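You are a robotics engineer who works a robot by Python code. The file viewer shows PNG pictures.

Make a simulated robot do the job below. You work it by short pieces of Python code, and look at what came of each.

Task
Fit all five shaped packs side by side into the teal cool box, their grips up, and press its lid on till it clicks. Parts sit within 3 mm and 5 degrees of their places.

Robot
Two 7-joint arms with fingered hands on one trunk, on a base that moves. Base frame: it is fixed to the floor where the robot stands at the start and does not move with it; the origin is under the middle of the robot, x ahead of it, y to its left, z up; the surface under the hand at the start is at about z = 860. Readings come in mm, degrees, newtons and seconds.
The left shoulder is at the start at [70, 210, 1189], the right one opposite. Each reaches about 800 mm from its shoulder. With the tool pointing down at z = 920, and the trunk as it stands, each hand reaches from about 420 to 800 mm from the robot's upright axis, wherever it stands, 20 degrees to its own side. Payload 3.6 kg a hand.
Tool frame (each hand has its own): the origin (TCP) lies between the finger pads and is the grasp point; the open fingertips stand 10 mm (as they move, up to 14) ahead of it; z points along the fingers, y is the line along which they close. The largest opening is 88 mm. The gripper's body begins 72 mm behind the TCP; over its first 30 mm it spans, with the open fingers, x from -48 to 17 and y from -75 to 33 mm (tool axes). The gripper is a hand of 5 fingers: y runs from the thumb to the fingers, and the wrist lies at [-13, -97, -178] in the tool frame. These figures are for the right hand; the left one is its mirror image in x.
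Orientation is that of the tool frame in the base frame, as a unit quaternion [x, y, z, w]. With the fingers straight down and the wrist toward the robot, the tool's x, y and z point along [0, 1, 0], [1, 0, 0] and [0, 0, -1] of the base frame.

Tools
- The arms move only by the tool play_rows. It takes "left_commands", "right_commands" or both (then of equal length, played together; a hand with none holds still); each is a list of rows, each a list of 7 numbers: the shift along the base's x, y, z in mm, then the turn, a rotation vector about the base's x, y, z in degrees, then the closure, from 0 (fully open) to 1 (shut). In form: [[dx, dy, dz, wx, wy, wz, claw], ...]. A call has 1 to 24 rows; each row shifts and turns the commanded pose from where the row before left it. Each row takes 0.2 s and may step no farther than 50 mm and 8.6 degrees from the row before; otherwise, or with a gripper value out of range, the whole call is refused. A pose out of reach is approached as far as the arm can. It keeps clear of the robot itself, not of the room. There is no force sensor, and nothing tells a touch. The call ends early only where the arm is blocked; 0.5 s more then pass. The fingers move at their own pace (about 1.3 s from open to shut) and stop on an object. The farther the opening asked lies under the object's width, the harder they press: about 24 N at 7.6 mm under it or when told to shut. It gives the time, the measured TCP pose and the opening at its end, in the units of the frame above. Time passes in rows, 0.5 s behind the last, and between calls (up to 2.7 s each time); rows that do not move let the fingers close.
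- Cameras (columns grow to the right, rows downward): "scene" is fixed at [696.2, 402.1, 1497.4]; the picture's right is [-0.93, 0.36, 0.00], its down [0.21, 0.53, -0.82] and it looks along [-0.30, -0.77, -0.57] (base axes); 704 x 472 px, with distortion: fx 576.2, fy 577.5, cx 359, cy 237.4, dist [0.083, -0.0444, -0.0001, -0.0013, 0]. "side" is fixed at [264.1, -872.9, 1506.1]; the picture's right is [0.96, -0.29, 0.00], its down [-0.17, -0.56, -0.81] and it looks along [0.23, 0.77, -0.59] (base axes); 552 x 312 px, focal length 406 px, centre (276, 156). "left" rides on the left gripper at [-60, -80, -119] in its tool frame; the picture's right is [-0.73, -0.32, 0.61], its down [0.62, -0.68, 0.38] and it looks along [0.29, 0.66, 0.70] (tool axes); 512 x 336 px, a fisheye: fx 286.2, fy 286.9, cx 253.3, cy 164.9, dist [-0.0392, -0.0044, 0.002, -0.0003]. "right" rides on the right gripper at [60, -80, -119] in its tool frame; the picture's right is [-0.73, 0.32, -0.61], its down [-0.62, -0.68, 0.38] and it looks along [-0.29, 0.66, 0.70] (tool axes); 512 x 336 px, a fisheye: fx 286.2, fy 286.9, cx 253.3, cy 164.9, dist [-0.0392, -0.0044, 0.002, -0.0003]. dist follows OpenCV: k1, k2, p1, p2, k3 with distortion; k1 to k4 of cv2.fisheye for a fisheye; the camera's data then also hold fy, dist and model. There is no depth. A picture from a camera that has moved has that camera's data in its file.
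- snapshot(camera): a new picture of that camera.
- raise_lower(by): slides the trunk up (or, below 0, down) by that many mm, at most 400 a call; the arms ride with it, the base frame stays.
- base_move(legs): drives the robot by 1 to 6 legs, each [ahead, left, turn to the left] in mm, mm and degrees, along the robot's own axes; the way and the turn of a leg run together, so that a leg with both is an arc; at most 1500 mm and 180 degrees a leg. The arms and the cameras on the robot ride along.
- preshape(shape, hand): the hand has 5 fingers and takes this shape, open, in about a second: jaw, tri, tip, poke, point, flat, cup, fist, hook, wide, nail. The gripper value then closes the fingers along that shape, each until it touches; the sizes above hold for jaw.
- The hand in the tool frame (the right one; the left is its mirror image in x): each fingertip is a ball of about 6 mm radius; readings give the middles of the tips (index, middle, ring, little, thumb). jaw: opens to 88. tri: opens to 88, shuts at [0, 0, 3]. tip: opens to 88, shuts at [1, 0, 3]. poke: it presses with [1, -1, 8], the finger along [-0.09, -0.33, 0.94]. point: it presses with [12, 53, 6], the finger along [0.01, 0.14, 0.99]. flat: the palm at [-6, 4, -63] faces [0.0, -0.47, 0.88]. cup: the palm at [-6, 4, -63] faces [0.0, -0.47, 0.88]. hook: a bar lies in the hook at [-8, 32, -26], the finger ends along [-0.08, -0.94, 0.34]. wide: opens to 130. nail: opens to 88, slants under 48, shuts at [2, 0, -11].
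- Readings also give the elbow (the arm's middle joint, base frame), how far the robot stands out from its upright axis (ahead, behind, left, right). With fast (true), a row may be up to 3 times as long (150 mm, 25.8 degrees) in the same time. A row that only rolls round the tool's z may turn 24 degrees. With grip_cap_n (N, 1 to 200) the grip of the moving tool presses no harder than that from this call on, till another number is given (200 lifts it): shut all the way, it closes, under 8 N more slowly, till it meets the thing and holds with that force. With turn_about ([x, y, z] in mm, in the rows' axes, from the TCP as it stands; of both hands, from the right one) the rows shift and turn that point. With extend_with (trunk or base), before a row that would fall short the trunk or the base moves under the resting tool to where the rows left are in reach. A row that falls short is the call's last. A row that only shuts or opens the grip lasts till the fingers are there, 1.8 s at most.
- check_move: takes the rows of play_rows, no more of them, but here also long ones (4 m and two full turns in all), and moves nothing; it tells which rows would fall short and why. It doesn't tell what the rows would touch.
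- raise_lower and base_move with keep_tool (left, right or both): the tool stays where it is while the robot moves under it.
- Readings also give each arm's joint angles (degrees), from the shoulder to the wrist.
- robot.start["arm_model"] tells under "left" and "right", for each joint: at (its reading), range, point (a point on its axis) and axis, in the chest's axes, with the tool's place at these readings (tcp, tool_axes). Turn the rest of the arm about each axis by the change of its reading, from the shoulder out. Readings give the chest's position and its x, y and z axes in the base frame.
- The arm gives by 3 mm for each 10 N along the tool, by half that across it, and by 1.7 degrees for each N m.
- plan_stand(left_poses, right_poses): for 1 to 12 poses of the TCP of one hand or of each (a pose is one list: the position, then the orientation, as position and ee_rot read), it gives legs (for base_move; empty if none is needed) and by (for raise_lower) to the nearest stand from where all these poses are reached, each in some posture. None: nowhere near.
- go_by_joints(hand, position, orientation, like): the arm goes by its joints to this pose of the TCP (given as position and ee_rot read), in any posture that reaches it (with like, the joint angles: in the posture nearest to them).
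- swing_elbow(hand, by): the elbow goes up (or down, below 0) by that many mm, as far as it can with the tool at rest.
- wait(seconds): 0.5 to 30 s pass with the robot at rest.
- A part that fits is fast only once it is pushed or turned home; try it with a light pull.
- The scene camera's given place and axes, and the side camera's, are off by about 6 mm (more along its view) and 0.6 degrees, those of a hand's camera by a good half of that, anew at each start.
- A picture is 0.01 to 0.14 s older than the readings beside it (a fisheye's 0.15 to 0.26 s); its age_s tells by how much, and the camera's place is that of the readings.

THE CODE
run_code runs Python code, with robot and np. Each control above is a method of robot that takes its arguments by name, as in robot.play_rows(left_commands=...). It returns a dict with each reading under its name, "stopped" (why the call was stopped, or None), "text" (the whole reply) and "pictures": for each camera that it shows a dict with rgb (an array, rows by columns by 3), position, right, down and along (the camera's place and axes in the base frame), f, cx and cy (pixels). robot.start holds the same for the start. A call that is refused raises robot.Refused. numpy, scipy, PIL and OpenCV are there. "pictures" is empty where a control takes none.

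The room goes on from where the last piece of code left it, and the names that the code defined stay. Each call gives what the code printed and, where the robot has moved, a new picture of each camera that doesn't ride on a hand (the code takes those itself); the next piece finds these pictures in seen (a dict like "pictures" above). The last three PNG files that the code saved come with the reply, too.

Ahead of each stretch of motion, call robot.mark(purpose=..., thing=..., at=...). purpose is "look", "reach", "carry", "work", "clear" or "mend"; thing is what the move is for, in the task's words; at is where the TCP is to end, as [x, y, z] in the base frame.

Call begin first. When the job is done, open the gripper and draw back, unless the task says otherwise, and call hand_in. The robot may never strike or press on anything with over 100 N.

Request:
begin()

```text
The code runs in /workdir/runs/start0.
t: 0.0
left_position: [434.4, -50.3, 1103.5]
left_ee_rot: [0.707, 0.708, -0.001, 0.0]
left_opening: 87.5
left_shape: jaw
left_fingertips: [[-5.0, 48.8, 2.0], [9.0, 50.2, 2.8], [23.0, 49.3, 0.4], [36.7, 48.0, -16.4], [-0.1, -50.4, 0.9]]
left_joint angles: [121.6, 12.7, -101.3, 114.1, 79.9, -80.8, 102.8]
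left_elbow: [332.2, 249.9, 1345.7]
right_position: [359.3, -441.7, 1201.6]
right_ee_rot: [0.708, 0.706, 0.0, -0.001]
right_opening: 87.6
right_shape: jaw
right_fingertips: [[5.0, 48.7, 1.2], [-8.8, 49.7, 3.6], [-22.5, 50.3, -0.2], [-36.1, 48.4, -16.0], [-0.4, -50.4, 0.9]]
right_joint angles: [55.6, 114.4, -28.4, 117.0, 107.6, -72.9, 14.4]
right_elbow: [-7.8, -495.7, 1276.6]
trunk travel left (down, up): [-725.0, 215.0]
robot x, y, heading: [0.8, -1.3, 0.2]
stands out: [499.0, 267.0, 310.0, 566.0]
chest position: [2.1, -1.7, 1189.3]
chest axes: [[1.0, 0.0, -0.0017], [0.0, 1.0, 0.0016], [0.0017, -0.0016, 1.0]]
at 0 s; pictures: scene, side
```

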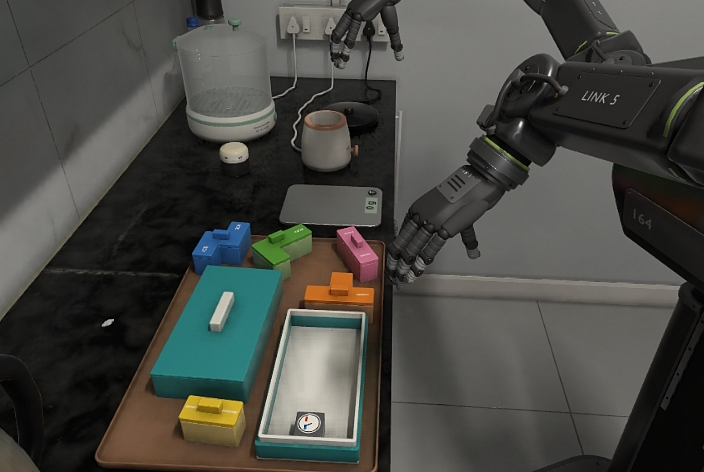

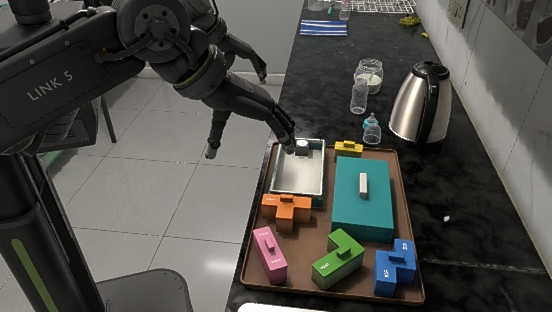

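```python
import cv2, json
from PIL import Image
print(robot.start.keys())
P0=robot.start['pictures']
for k,v in P0.items():
    print(k,{a:b for a,b in v.items() if a!='rgb'})
def save(name,rgb,box=None,s=1):
    im=Image.fromarray(np.asarray(rgb).astype(np.uint8))
    if box: im=im.crop(box)
    im=im.resize((int(im.width*s),int(im.height*s)),Image.LANCZOS)
    im.save(name)
save('scene.png',P0['scene']['rgb'],(80,200,420,472),4)
save('side.png',P0['side']['rgb'],(225,120,440,312),6)
r=robot.snapshot(camera='left')
print(r.keys())
L0=r['pictures']['left']
print({a:b for a,b in L0.items() if a!='rgb'})
save('left.png',L0['rgb'],None,3)
print(robot.start['arm_model'])
```

```text
dict_keys(['stopped', 'text', 't', 'left_position', 'left_ee_rot', 'left_opening', 'left_shape', 'left_fingertips', 'left_joint angles', 'left_elbow', 'right_position', 'right_ee_rot', 'right_opening', 'right_shape', 'right_fingertips', 'right_joint angles', 'right_elbow', 'trunk travel left (down, up)', 'robot x, y, heading', 'stands out', 'chest position', 'chest axes', 'pictures', 'arm_model'])
scene {'position': array([ 696.2,  402.1, 1497.4]), 'right': array([-0.933 ,  0.3599,  0.    ]), 'down': array([ 0.2052,  0.5319, -0.8216]), 'along': array([-0.2957, -0.7665, -0.5701]), 'f': 576.2, 'cx': 359.0, 'cy': 237.4, 'fy': 577.5, 'dist': array([ 0.083 , -0.0444, -0.0001, -0.0013,  0.    ]), 'model': 'radial', 'age_s': 0.045}
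right {'position': array([ 278.4, -382.9, 1321.8]), 'right': array([ 0.3245, -0.7254,  0.607 ]), 'down': array([-0.6815, -0.6243, -0.3818]), 'along': array([ 0.656 , -0.2898, -0.6969]), 'f': 286.2, 'cx': 253.3, 'cy': 164.9, 'fy': 286.9, 'dist': array([-0.0392, -0.0044,  0.002 , -0.0003]), 'model': 'fisheye', 'age_s': 0.23}
left {'position': array([ 355.3, -110.9, 1223.2]), 'right': array([-0.3228, -0.7254, -0.6079]), 'down': array([-0.6826,  0.6234, -0.3814]), 'along': array([ 0.6556,  0.2918, -0.6964]), 'f': 286.2, 'cx': 253.3, 'cy': 164.9, 'fy': 286.9, 'dist': array([-0.0392, -0.0044,  0.002 , -0.0003]), 'model': 'fisheye', 'age_s': 0.195}
side {'position': array([ 264.1, -872.9, 1506.1]), 'right': array([ 0.9572, -0.2895,  0.    ]), 'down': array([-0.1706, -0.564 , -0.8079]), 'along': array([ 0.2339,  0.7733, -0.5893]), 'f': 406.1, 'cx': 276.0, 'cy': 156.0, 'age_s': 0.023}
dict_keys(['stopped', 'text', 'taken', 'pictures'])
{'position': array([ 355.3, -110.9, 1223.2]), 'right': array([-0.3228, -0.7254, -0.6079]), 'down': array([-0.6826,  0.6234, -0.3814]), 'along': array([ 0.6556,  0.2918, -0.6964]), 'f': 286.2, 'cx': 253.3, 'cy': 164.9, 'fy': 286.9, 'dist': array([-0.0392, -0.0044,  0.002 , -0.0003]), 'model': 'fisheye', 'age_s': 0.195}
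{'left': {'at': [121.61, 12.7, -101.31, 114.06, 79.95, -80.82, 102.77], 'range': [[-66.0, 170.0], [-23.0, 147.0], [-147.0, 147.0], [2.0, 144.0], [-164.0, 164.0], [-81.0, 81.0], [-172.0, 172.0]], 'point': [[67.9, 144.3, 0.0], [67.9, 212.3, -0.1], [144.3, 232.6, 47.1], [330.9, 252.1, 155.6], [349.2, 156.8, 144.7], [333.9, -34.0, 93.9], [367.1, -34.1, 50.1]], 'axis': [[0.0, -1.0, 0.0016], [-0.5256, 0.0014, 0.8507], [-0.8299, -0.2206, -0.5124], [0.4787, 0.1899, -0.8572], [0.0769, 0.9635, 0.2564], [-0.7776, 0.2189, -0.5894], [-0.6038, 0.0015, 0.7971]], 'slides': [False, False, False, False, False, False, False], 'tcp': [431.3, -47.0, -83.6], 'tool_axes': [[-0.0009, 1.0, -0.0026], [1.0, 0.0009, 0.0025], [0.0025, -0.0026, -1.0]]}, 'right': {'at': [55.57, 114.42, -28.42, 116.97, 107.63, -72.85, 14.39], 'range': [[-66.0, 170.0], [-23.0, 147.0], [-147.0, 147.0], [2.0, 144.0], [-164.0, 164.0], [-81.0, 81.0], [-172.0, 172.0]], 'point': [[67.9, -140.4, 0.5], [67.9, -208.3, 0.6], [36.5, -292.1, 22.2], [-12.0, -493.2, 86.6], [75.8, -497.2, 129.2], [257.1, -450.1, 193.2], [290.4, -450.2, 149.4]], 'axis': [[0.0, -1.0, 0.0016], [-0.5639, -0.0014, -0.8258], [-0.3415, -0.9101, 0.2347], [-0.3929, 0.365, 0.844], [0.9158, 0.2381, 0.3233], [0.198, -0.9683, 0.1522], [0.6038, -0.0018, -0.7971]], 'slides': [False, False, False, False, False, False, False], 'tcp': [354.5, -437.9, 15.6], 'tool_axes': [[0.0, 1.0, -0.0022], [1.0, 0.0, 0.0025], [0.0025, -0.0022, -1.0]]}}
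at 0 s; pictures: scene.png, side.png, left.png
```

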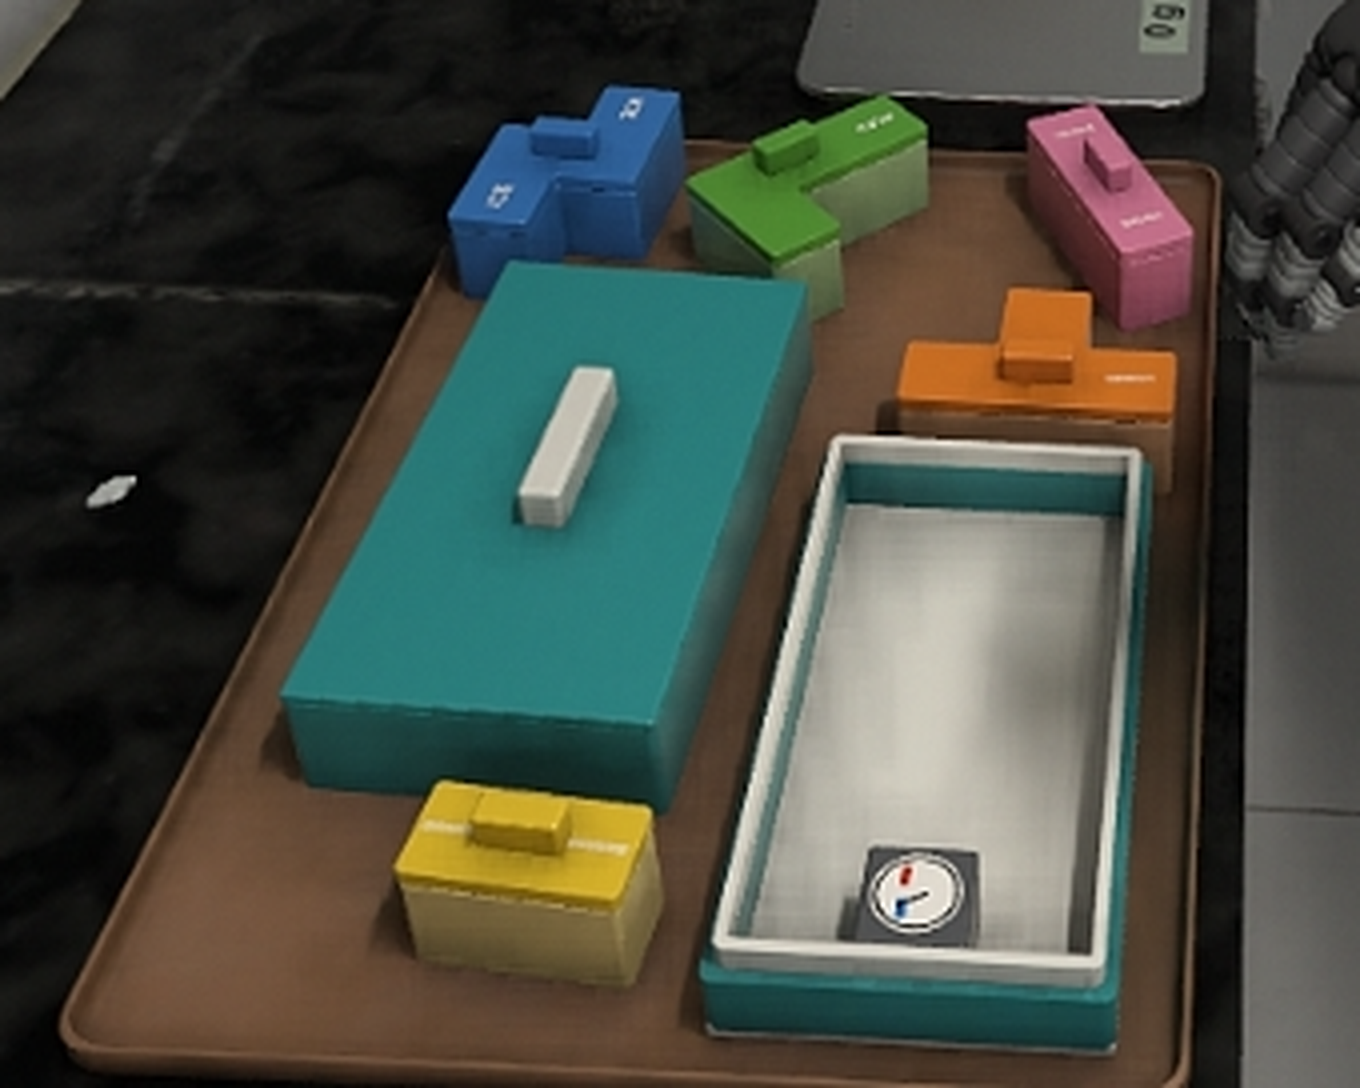

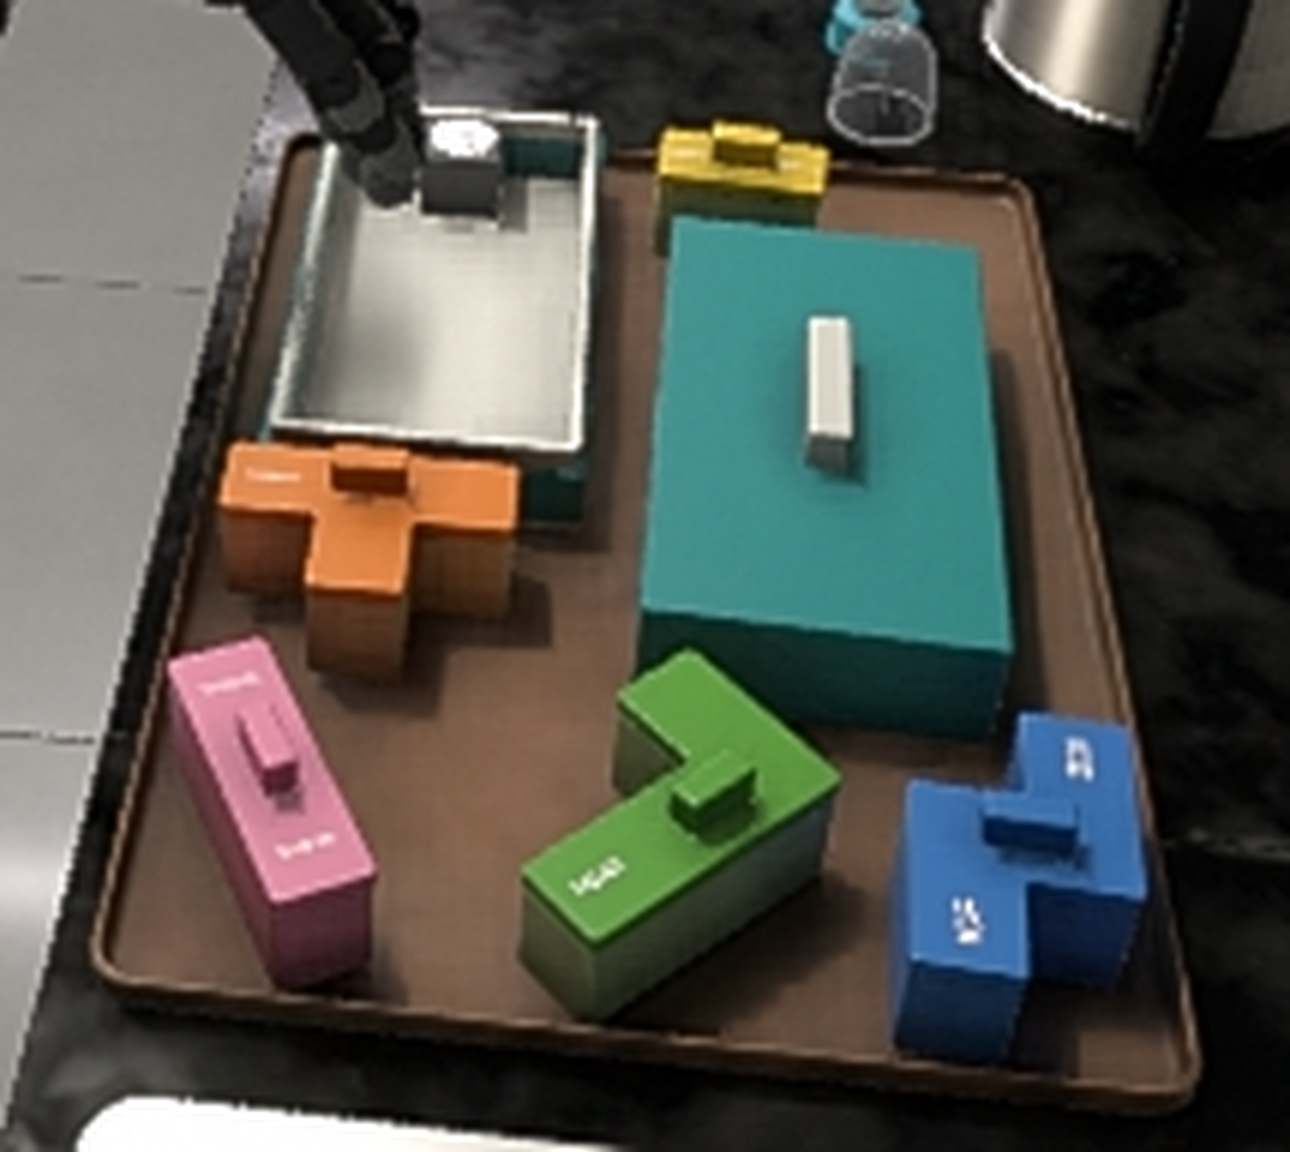

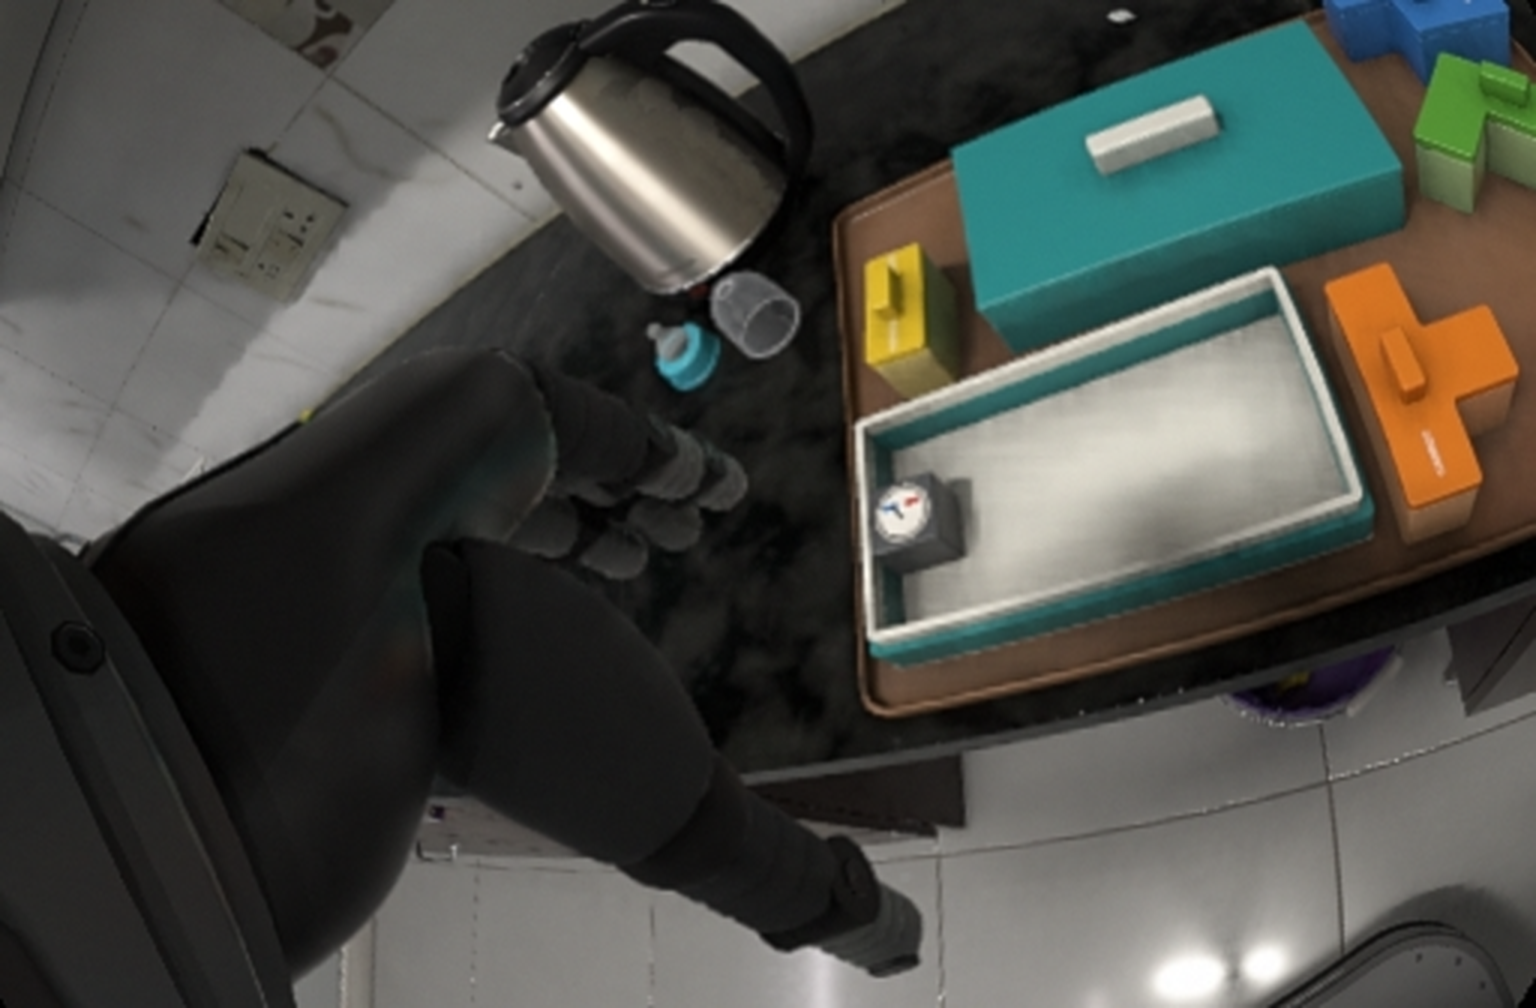

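```python
R0=robot.snapshot(camera='right')['pictures']['right']
save('right.png',R0['rgb'],None,3)
save('scene_full.png',P0['scene']['rgb'],None,2)
save('side_full.png',P0['side']['rgb'],None,2.5)
```

```text
at 0 s; pictures: right.png, scene_full.png, side_full.png
```

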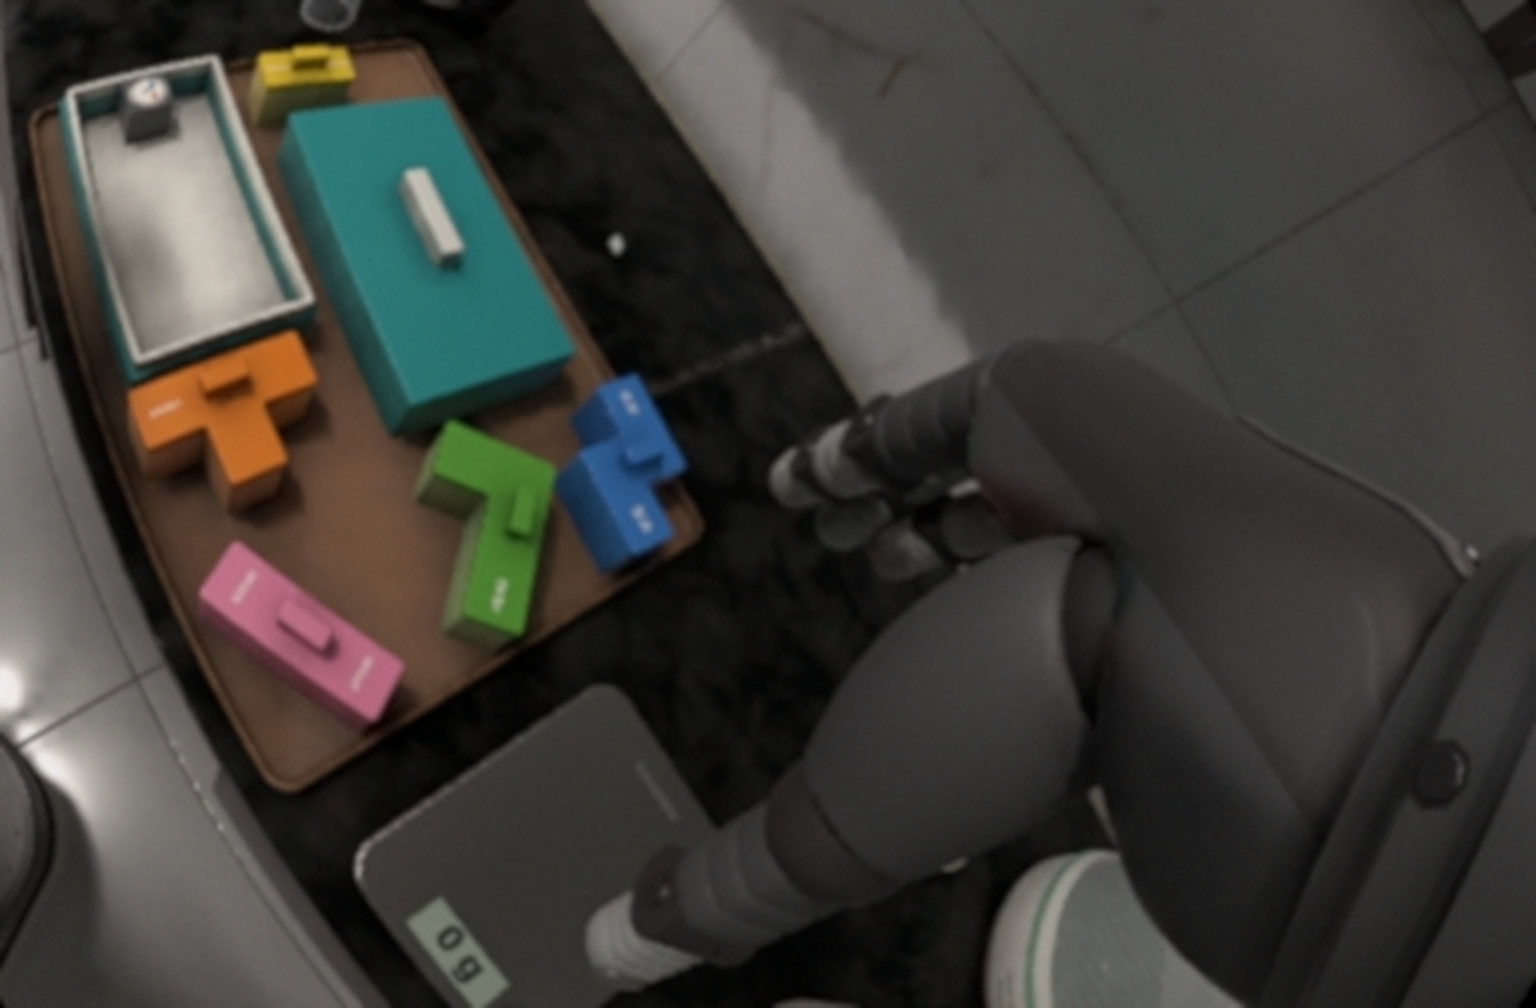

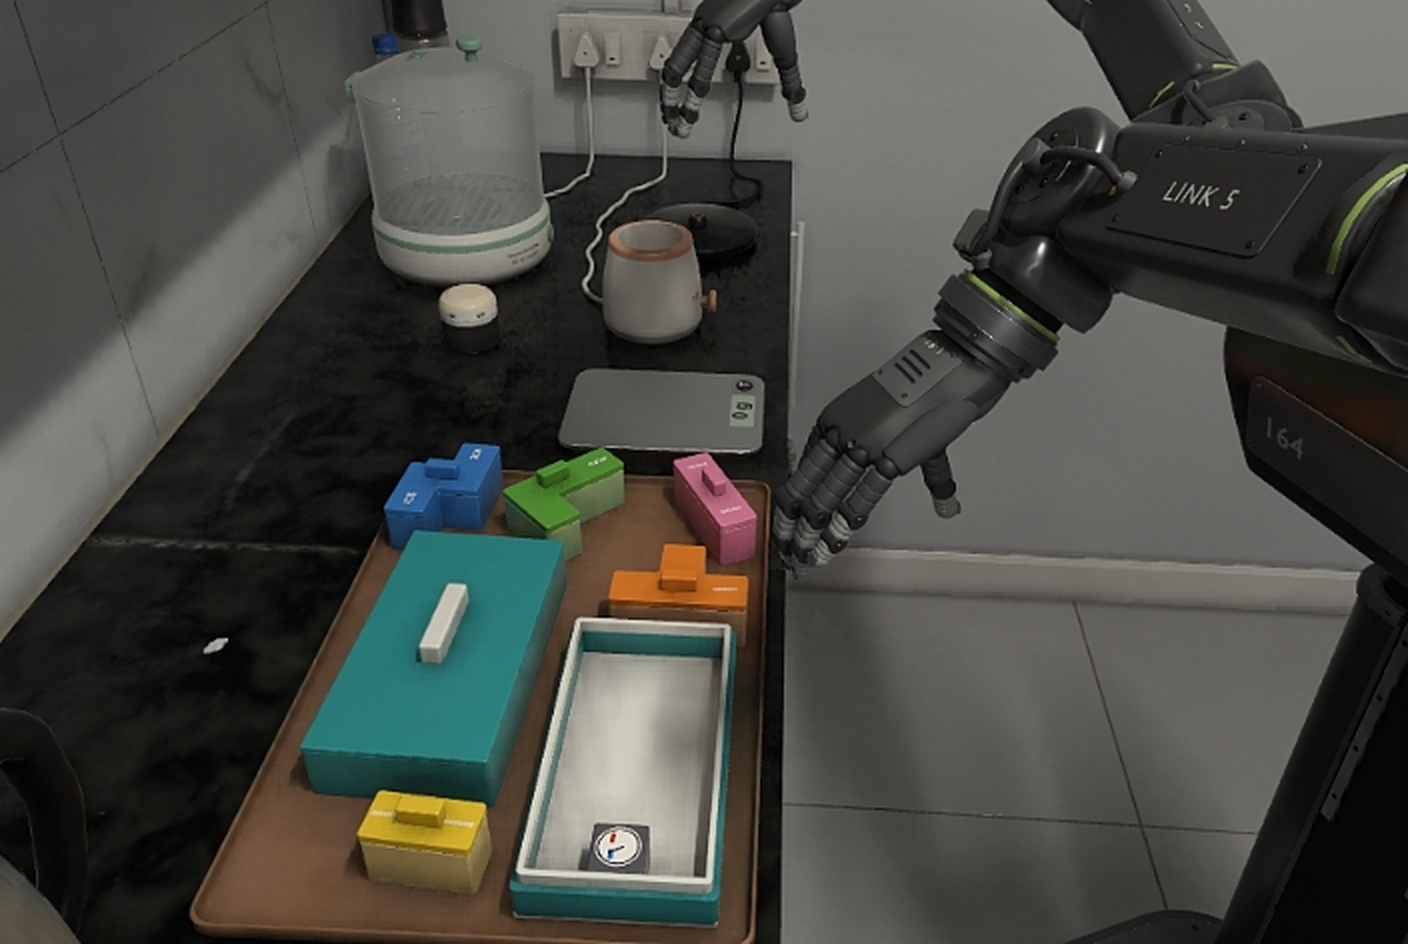

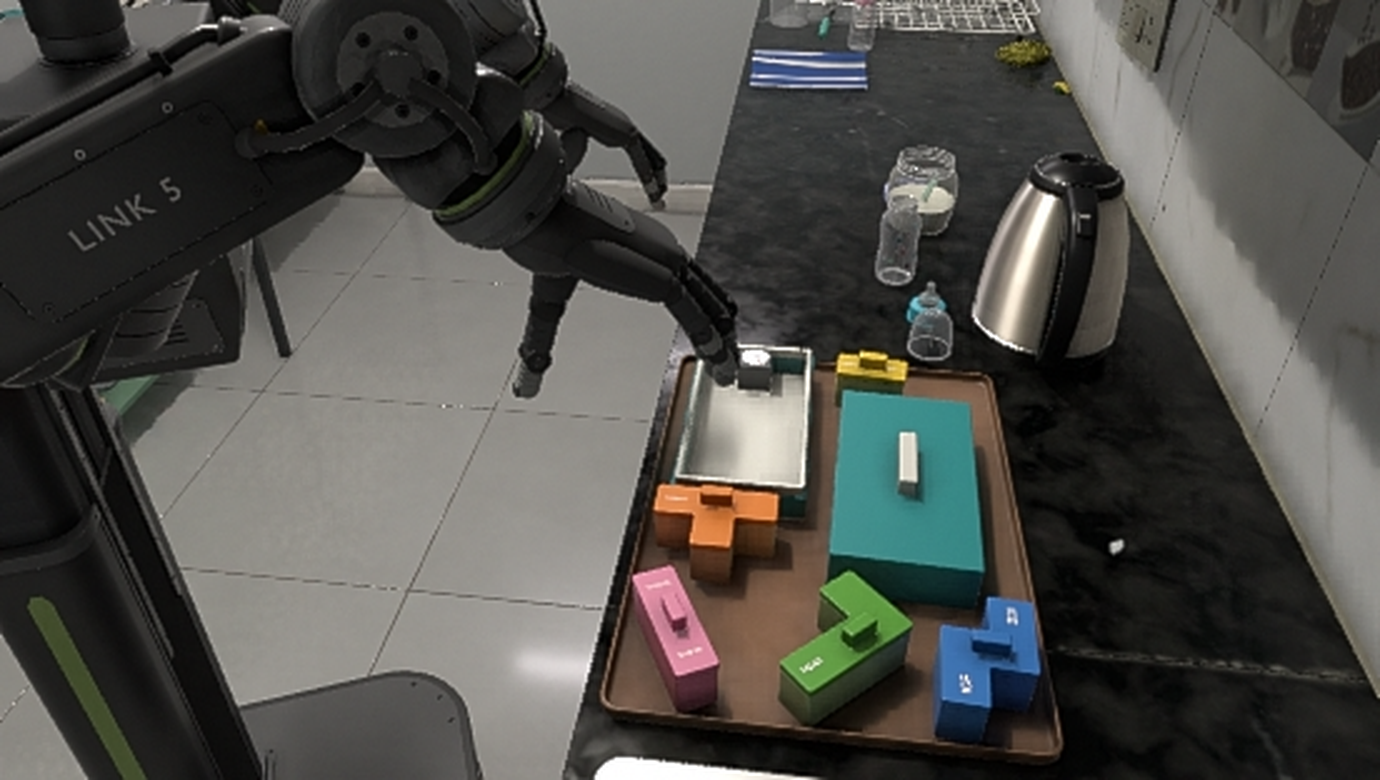

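```python
from scipy.spatial.transform import Rotation as Rot
from scipy.optimize import least_squares
def camR(c): 
    M=np.array([c['right'],c['down'],c['along']],float)
    U,_,Vt=np.linalg.svd(M); return U@Vt
def proj(c,X,d=None):
    X=np.atleast_2d(np.asarray(X,float))
    R=camR(c); p=np.array(c['position'],float)
    if d is not None:
        p=p+d[:3]; R=R@Rot.from_rotvec(np.radians(d[3:6])).as_matrix().T
    Y=(X-p)@R.T
    fx=c['f']; fy=c.get('fy',fx); m=c.get('model')
    if m=='fisheye':
        r=np.hypot(Y[:,0],Y[:,1]); th=np.arctan2(r,Y[:,2]); k=c['dist']
        td=th*(1+k[0]*th**2+k[1]*th**4+k[2]*th**6+k[3]*th**8)
        x=Y[:,0]/np.maximum(r,1e-9)*td; y=Y[:,1]/np.maximum(r,1e-9)*td
    else:
        x=Y[:,0]/Y[:,2]; y=Y[:,1]/Y[:,2]
        if m=='radial':
            k1,k2,p1,p2,k3=c['dist']; r2=x*x+y*y; g=1+k1*r2+k2*r2**2+k3*r2**3
            x,y=x*g+2*p1*x*y+p2*(r2+2*x*x), y*g+p1*(r2+2*y*y)+2*p2*x*y
    return np.stack([fx*x+c['cx'],fy*y+c['cy']],1)
def ray(c,uv,d=None):
    uv=np.atleast_2d(np.asarray(uv,float))
    R=camR(c); p=np.array(c['position'],float)
    if d is not None:
        p=p+d[:3]; R=R@Rot.from_rotvec(np.radians(d[3:6])).as_matrix().T
    fx=c['f']; fy=c.get('fy',fx); m=c.get('model')
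    x=(uv[:,0]-c['cx'])/fx; y=(uv[:,1]-c['cy'])/fy
    if m=='fisheye':
        td=np.hypot(x,y); th=td.copy(); k=c['dist']
        for _ in range(30): th=td/(1+k[0]*th**2+k[1]*th**4+k[2]*th**6+k[3]*th**8)
        D=np.stack([x/np.maximum(td,1e-9)*np.sin(th),y/np.maximum(td,1e-9)*np.sin(th),np.cos(th)],1)
    else:
        if m=='radial':
            K=np.array([[fx,0,c['cx']],[0,fy,c['cy']],[0,0,1]])
            u=cv2.undistortPoints(uv.reshape(-1,1,2),K,np.array(c['dist'])).reshape(-1,2); x,y=u[:,0],u[:,1]
        D=np.stack([x,y,np.ones_like(x)],1)
    D=D/np.linalg.norm(D,axis=1,keepdims=True)
    return p,D@R
def onz(c,uv,z,d=None):
    p,D=ray(c,uv,d); t=(z-p[2])/D[:,2]; return p+D*t[:,None]
C={'scene':P0['scene'],'side':P0['side'],'left':L0,'right':R0}
def px(cam,u,v):
    if cam=='scene': return (80+u/4-0.5,200+v/4-0.5)
    if cam=='side': return (225+u/6-0.5,120+v/6-0.5)
    return (u/3-0.5,v/3-0.5)
obs={
'lid_NL':{'scene':(654,724),'side':(672,217),'left':(980,308),'right':(291,115)},
'lid_FL':{'scene':(281,694),'side':(977,248),'left':(952,149),'right':(444,98)},
'lid_FR':{'scene':(507,261),'side':(1012,652),'left':(1305,22),'right':(574,352)},
'lid_NR':{'scene':(808,281),'side':(641,606),'left':(1401,167),'right':(405,404)},
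'rim_NL':{'scene':(1107,966),'left':(870,643),'right':(66,92)},
'rim_FL':{'scene':(713,943),'side':(598,116),'left':(855,423),'right':(219,56)},
'rim_FR':{'scene':(832,436),'side':(581,448),'left':(1273,268),'right':(314,299)},
'rim_NR':{'scene':(1141,449),'side':(270,423),'left':(1362,496),'right':(136,366)},
'o1':{'scene':(1175,414),'side':(232,443),'left':(1410,508),'right':(128,390)},
'o2':{'scene':(1176,352),'side':(220,507),'left':(1481,483),'right':(146,449)},
'o4':{'scene':(1092,291),'side':(305,586),'left':(1519,374),'right':(230,486)},
'o5':{'scene':(1008,288),'side':(404,594),'left':(1487,304),'right':(288,461)},
'o7':{'scene':(906,341),'side':(517,528),'left':(1389,262),'right':(319,380)},
'o8':{'scene':(896,401),'side':(519,465),'left':(1325,285),'right':(297,331)},
'p1':{'scene':(1194,230),'side':(168,660),'right':(200,593)},
'p2':{'scene':(1121,250),'side':(258,635),'right':(236,542)},
'p3':{'scene':(1027,119),'side':(376,874),'right':(404,663)},
'p4':{'scene':(1094,103),'side':(273,903),'right':(373,724)},
'g1':{'scene':(840,230),'side':(616,692),'left':(1472,156),'right':(431,466)},
'g2':{'scene':(776,260),'side':(689,648),'left':(1414,135),'right':(451,420)},
'g3':{'scene':(687,183),'side':(841,775),'left':(1441,55),'right':(556,465)},
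'g4':{'scene':(884,95),'side':(597,942),'right':(523,637)},
'g5':{'scene':(929,126),'side':(522,876),'right':(466,622)},
'b1':{'scene':(447,215),'side':(1131,725),'right':(637,374)},
'b2':{'scene':(522,221),'side':(1021,713),'right':(599,386)},
'b3':{'scene':(641,185),'side':(908,781),'right':(581,455)},
'b4':{'scene':(682,91),'side':(912,961),'right':(632,556)},
'b5':{'scene':(607,86),'side':(1028,975),'right':(672,537)},
'y1':{'scene':(621,903),'side':(657,172),'left':(867,365),'right':(260,86)},
'y2':{'scene':(394,871),'side':(829,186),'left':(865,263),'right':(354,75)},
'y3':{'scene':(437,780),'side':(829,186),'left':(917,243),'right':(354,75)},
'dial':{'scene':(916,892),'side':(463,137),'left':(901,511),'right':(148,93)},
}
obs['y1']={'scene':(621,903),'side':(663,128),'left':(867,365),'right':(259,52)}
obs['y2']={'scene':(394,871),'side':(827,145),'left':(865,263),'right':(346,46)}
def tri(o,ds=None):
    A=np.zeros((3,3));b=np.zeros(3)
    for cam,uv in o.items():
        p,D=ray(C[cam],px(cam,*uv),None if ds is None else ds[cam]);D=D[0]
        M=np.eye(3)-np.outer(D,D);A+=M;b+=M@p
    return np.linalg.solve(A,b)
names=list(obs); cams=list(C)
X0=np.array([tri(obs[n]) for n in names])
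sig={'scene':(6,0.6),'side':(6,0.6),'left':(3,0.4),'right':(3,0.4)}
def res(x):
    ds={c:x[6*i:6*i+6] for i,c in enumerate(cams)}; X=x[24:].reshape(-1,3); r=[]
    for n,Xi in zip(names,X):
        for cam,uv in obs[n].items():
            r+=list((proj(C[cam],Xi,ds[cam])[0]-px(cam,*uv))/0.5)
    for c in cams: r+=list(ds[c][:3]/sig[c][0]*1.5)+list(ds[c][3:]/sig[c][1]*1.5)
    return np.array(r)
s=least_squares(res,np.r_[np.zeros(24),X0.ravel()],loss='soft_l1')
ds={c:s.x[6*i:6*i+6] for i,c in enumerate(cams)}; X=s.x[24:].reshape(-1,3)
np.set_printoptions(precision=2,suppress=True,linewidth=150)
print(ds)
for n,Xi in zip(names,X): print(n,Xi,[np.round(np.linalg.norm(proj(C[c],Xi,ds[c])[0]-px(c,*uv)),1) for c,uv in obs[n].items()])
```

```text
{'scene': array([ 0.21,  0.28, -1.03,  0.3 ,  0.24,  0.11]), 'side': array([-5.41, -2.47,  1.5 ,  0.13, -0.26, -0.2 ]), 'left': array([-1.08, -0.88,  1.08, -0.25, -0.05,  0.06]), 'right': array([ 3.24,  1.62, -1.24,  0.06,  0.06,  0.04])}
lid_NL [ 650.28 -130.14  909.94] [np.float64(0.2), np.float64(0.7), np.float64(0.4), np.float64(0.2)]
lid_FL [ 760.83 -186.03  910.79] [np.float64(0.2), np.float64(0.4), np.float64(0.6), np.float64(0.6)]
lid_FR [ 656.12 -392.32  910.32] [np.float64(0.9), np.float64(0.1), np.float64(0.4), np.float64(0.8)]
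lid_NR [ 545.25 -336.05  910.88] [np.float64(0.3), np.float64(0.4), np.float64(0.5), np.float64(1.9)]
rim_NL [543.05   3.69 903.9 ] [np.float64(0.1), np.float64(0.0), np.float64(0.3)]
rim_FL [650.36 -44.22 906.18] [np.float64(0.1), np.float64(0.2), np.float64(0.4), np.float64(0.6)]
rim_FR [ 558.98 -248.38  904.74] [np.float64(0.4), np.float64(0.2), np.float64(0.5), np.float64(0.2)]
rim_NR [ 452.2  -201.48  904.34] [np.float64(0.2), np.float64(0.2), np.float64(0.7), np.float64(1.1)]
o1 [ 434.63 -211.9   908.38] [np.float64(0.6), np.float64(0.2), np.float64(0.3), np.float64(0.9)]
o2 [ 420.45 -243.09  908.06] [np.float64(0.9), np.float64(0.5), np.float64(0.4), np.float64(0.2)]
o4 [ 438.08 -291.42  908.49] [np.float64(0.5), np.float64(0.3), np.float64(0.6), np.float64(0.6)]
o5 [ 469.64 -305.83  908.87] [np.float64(0.2), np.float64(0.1), np.float64(0.2), np.float64(0.0)]
o7 [ 517.97 -287.62  909.37] [np.float64(0.2), np.float64(0.4), np.float64(0.7), np.float64(0.2)]
o8 [ 531.74 -256.38  908.72] [np.float64(0.4), np.float64(0.4), np.float64(0.4), np.float64(0.6)]
p1 [ 383.57 -314.28  910.27] [np.float64(0.1), np.float64(0.1), np.float64(0.1)]
p2 [ 416.49 -312.46  909.91] [np.float64(0.5), np.float64(0.6), np.float64(0.2)]
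p3 [ 422.85 -417.53  910.18] [np.float64(0.3), np.float64(0.5), np.float64(0.6)]
p4 [ 388.71 -420.15  909.79] [np.float64(0.2), np.float64(0.4), np.float64(0.6)]
g1 [ 522.97 -368.79  909.33] [np.float64(0.4), np.float64(0.6), np.float64(0.9), np.float64(0.7)]
g2 [ 553.79 -358.91  909.65] [np.float64(0.8), np.float64(0.3), np.float64(0.3), np.float64(0.9)]
g3 [ 576.61 -423.81  909.68] [np.float64(0.3), np.float64(0.1), np.float64(0.3), np.float64(1.0)]
g4 [ 476.94 -461.76  909.43] [np.float64(0.4), np.float64(0.5), np.float64(0.5)]
g5 [ 464.53 -431.89  908.11] [np.float64(0.3), np.float64(0.6), np.float64(0.5)]
b1 [ 675.62 -433.1   911.56] [np.float64(0.1), np.float64(0.2), np.float64(0.3)]
b2 [ 646.23 -417.69  911.1 ] [np.float64(0.6), np.float64(0.9), np.float64(0.3)]
b3 [ 595.6  -432.24  908.7 ] [np.float64(0.8), np.float64(0.4), np.float64(1.0)]
b4 [ 563.11 -494.14  909.9 ] [np.float64(0.3), np.float64(0.4), np.float64(0.8)]
b5 [ 593.28 -509.37  910.37] [np.float64(0.6), np.float64(0.2), np.float64(0.8)]
y1 [673.18 -65.86 909.46] [np.float64(0.2), np.float64(0.2), np.float64(0.4), np.float64(0.9)]
y2 [ 734.58 -100.46  911.38] [np.float64(0.1), np.float64(0.2), np.float64(0.2), np.float64(0.4)]
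y3 [ 718.05 -130.02  911.82] [np.float64(0.2), np.float64(1.0), np.float64(0.4), np.float64(0.7)]
dial [588.63 -40.41 905.03] [np.float64(0.2), np.float64(0.2), np.float64(0.4), np.float64(0.7)]
at 0 s; pictures: none, as the robot has not moved
```

```python
def zoom(name,rgb,box,s,gamma=1.0):
    a=np.asarray(rgb).astype(float)/255
    a=(a**gamma*255).astype(np.uint8)
    im=Image.fromarray(a).crop(box); im=im.resize((int(im.width*s),int(im.height*s)),Image.BICUBIC); im.save(name)
zoom('z1.png',C['scene']['rgb'],(170,375,375,472),8,0.7)
zoom('z2.png',C['scene']['rgb'],(185,212,390,335),8,0.7)
zoom('z3.png',C['left']['rgb'],(270,60,512,240),6,0.7)
pieces={'yellow':[(0,0),(1,0)],'pink':[(0,0),(1,0),(2,0)],'orange':[(0,0),(1,0),(2,0),(1,-1)],'green':[(0,0),(1,0),(2,0),(2,1)],'blue':[(0,0),(0,1),(1,1),(1,2)]}
def rots(cells):
    out=[];c=cells
    for k in range(4):
        mn=np.min(c,0); n=frozenset((a-mn[0],b-mn[1]) for a,b in c)
        if n not in [o[1] for o in out]: out.append((k,n))
        c=[(-b,a) for a,b in c]
    return out
free={(i,j) for i in range(3) for j in range(6)}-{(1,5)}
sols=[]
def solve(free,rem,cur):
    if not rem: sols.append(dict(cur));return
    n=rem[0]
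    for k,sh in rots(pieces[n]):
        for i in range(3):
            for j in range(6):
                cs={(a+i,b+j) for a,b in sh}
                if cs<=free: solve(free-cs,rem[1:],cur+[(n,(k,cs))])
solve(free,list(pieces),[])
for so in sols:
    print({n:v[0]*90 for n,v in so.items()})
    for j in range(5,-1,-1):
        print(' '.join(next((n[0].upper() for n,v in so.items() if (i,j) in v[1]),'#') for i in range(3)))
```

```text
{'yellow': 90, 'pink': 0, 'orange': 270, 'green': 270, 'blue': 0}
Y # B
Y B B
G B O
G O O
G G O
P P P
at 0 s; pictures: z1.png, z2.png, z3.png
```

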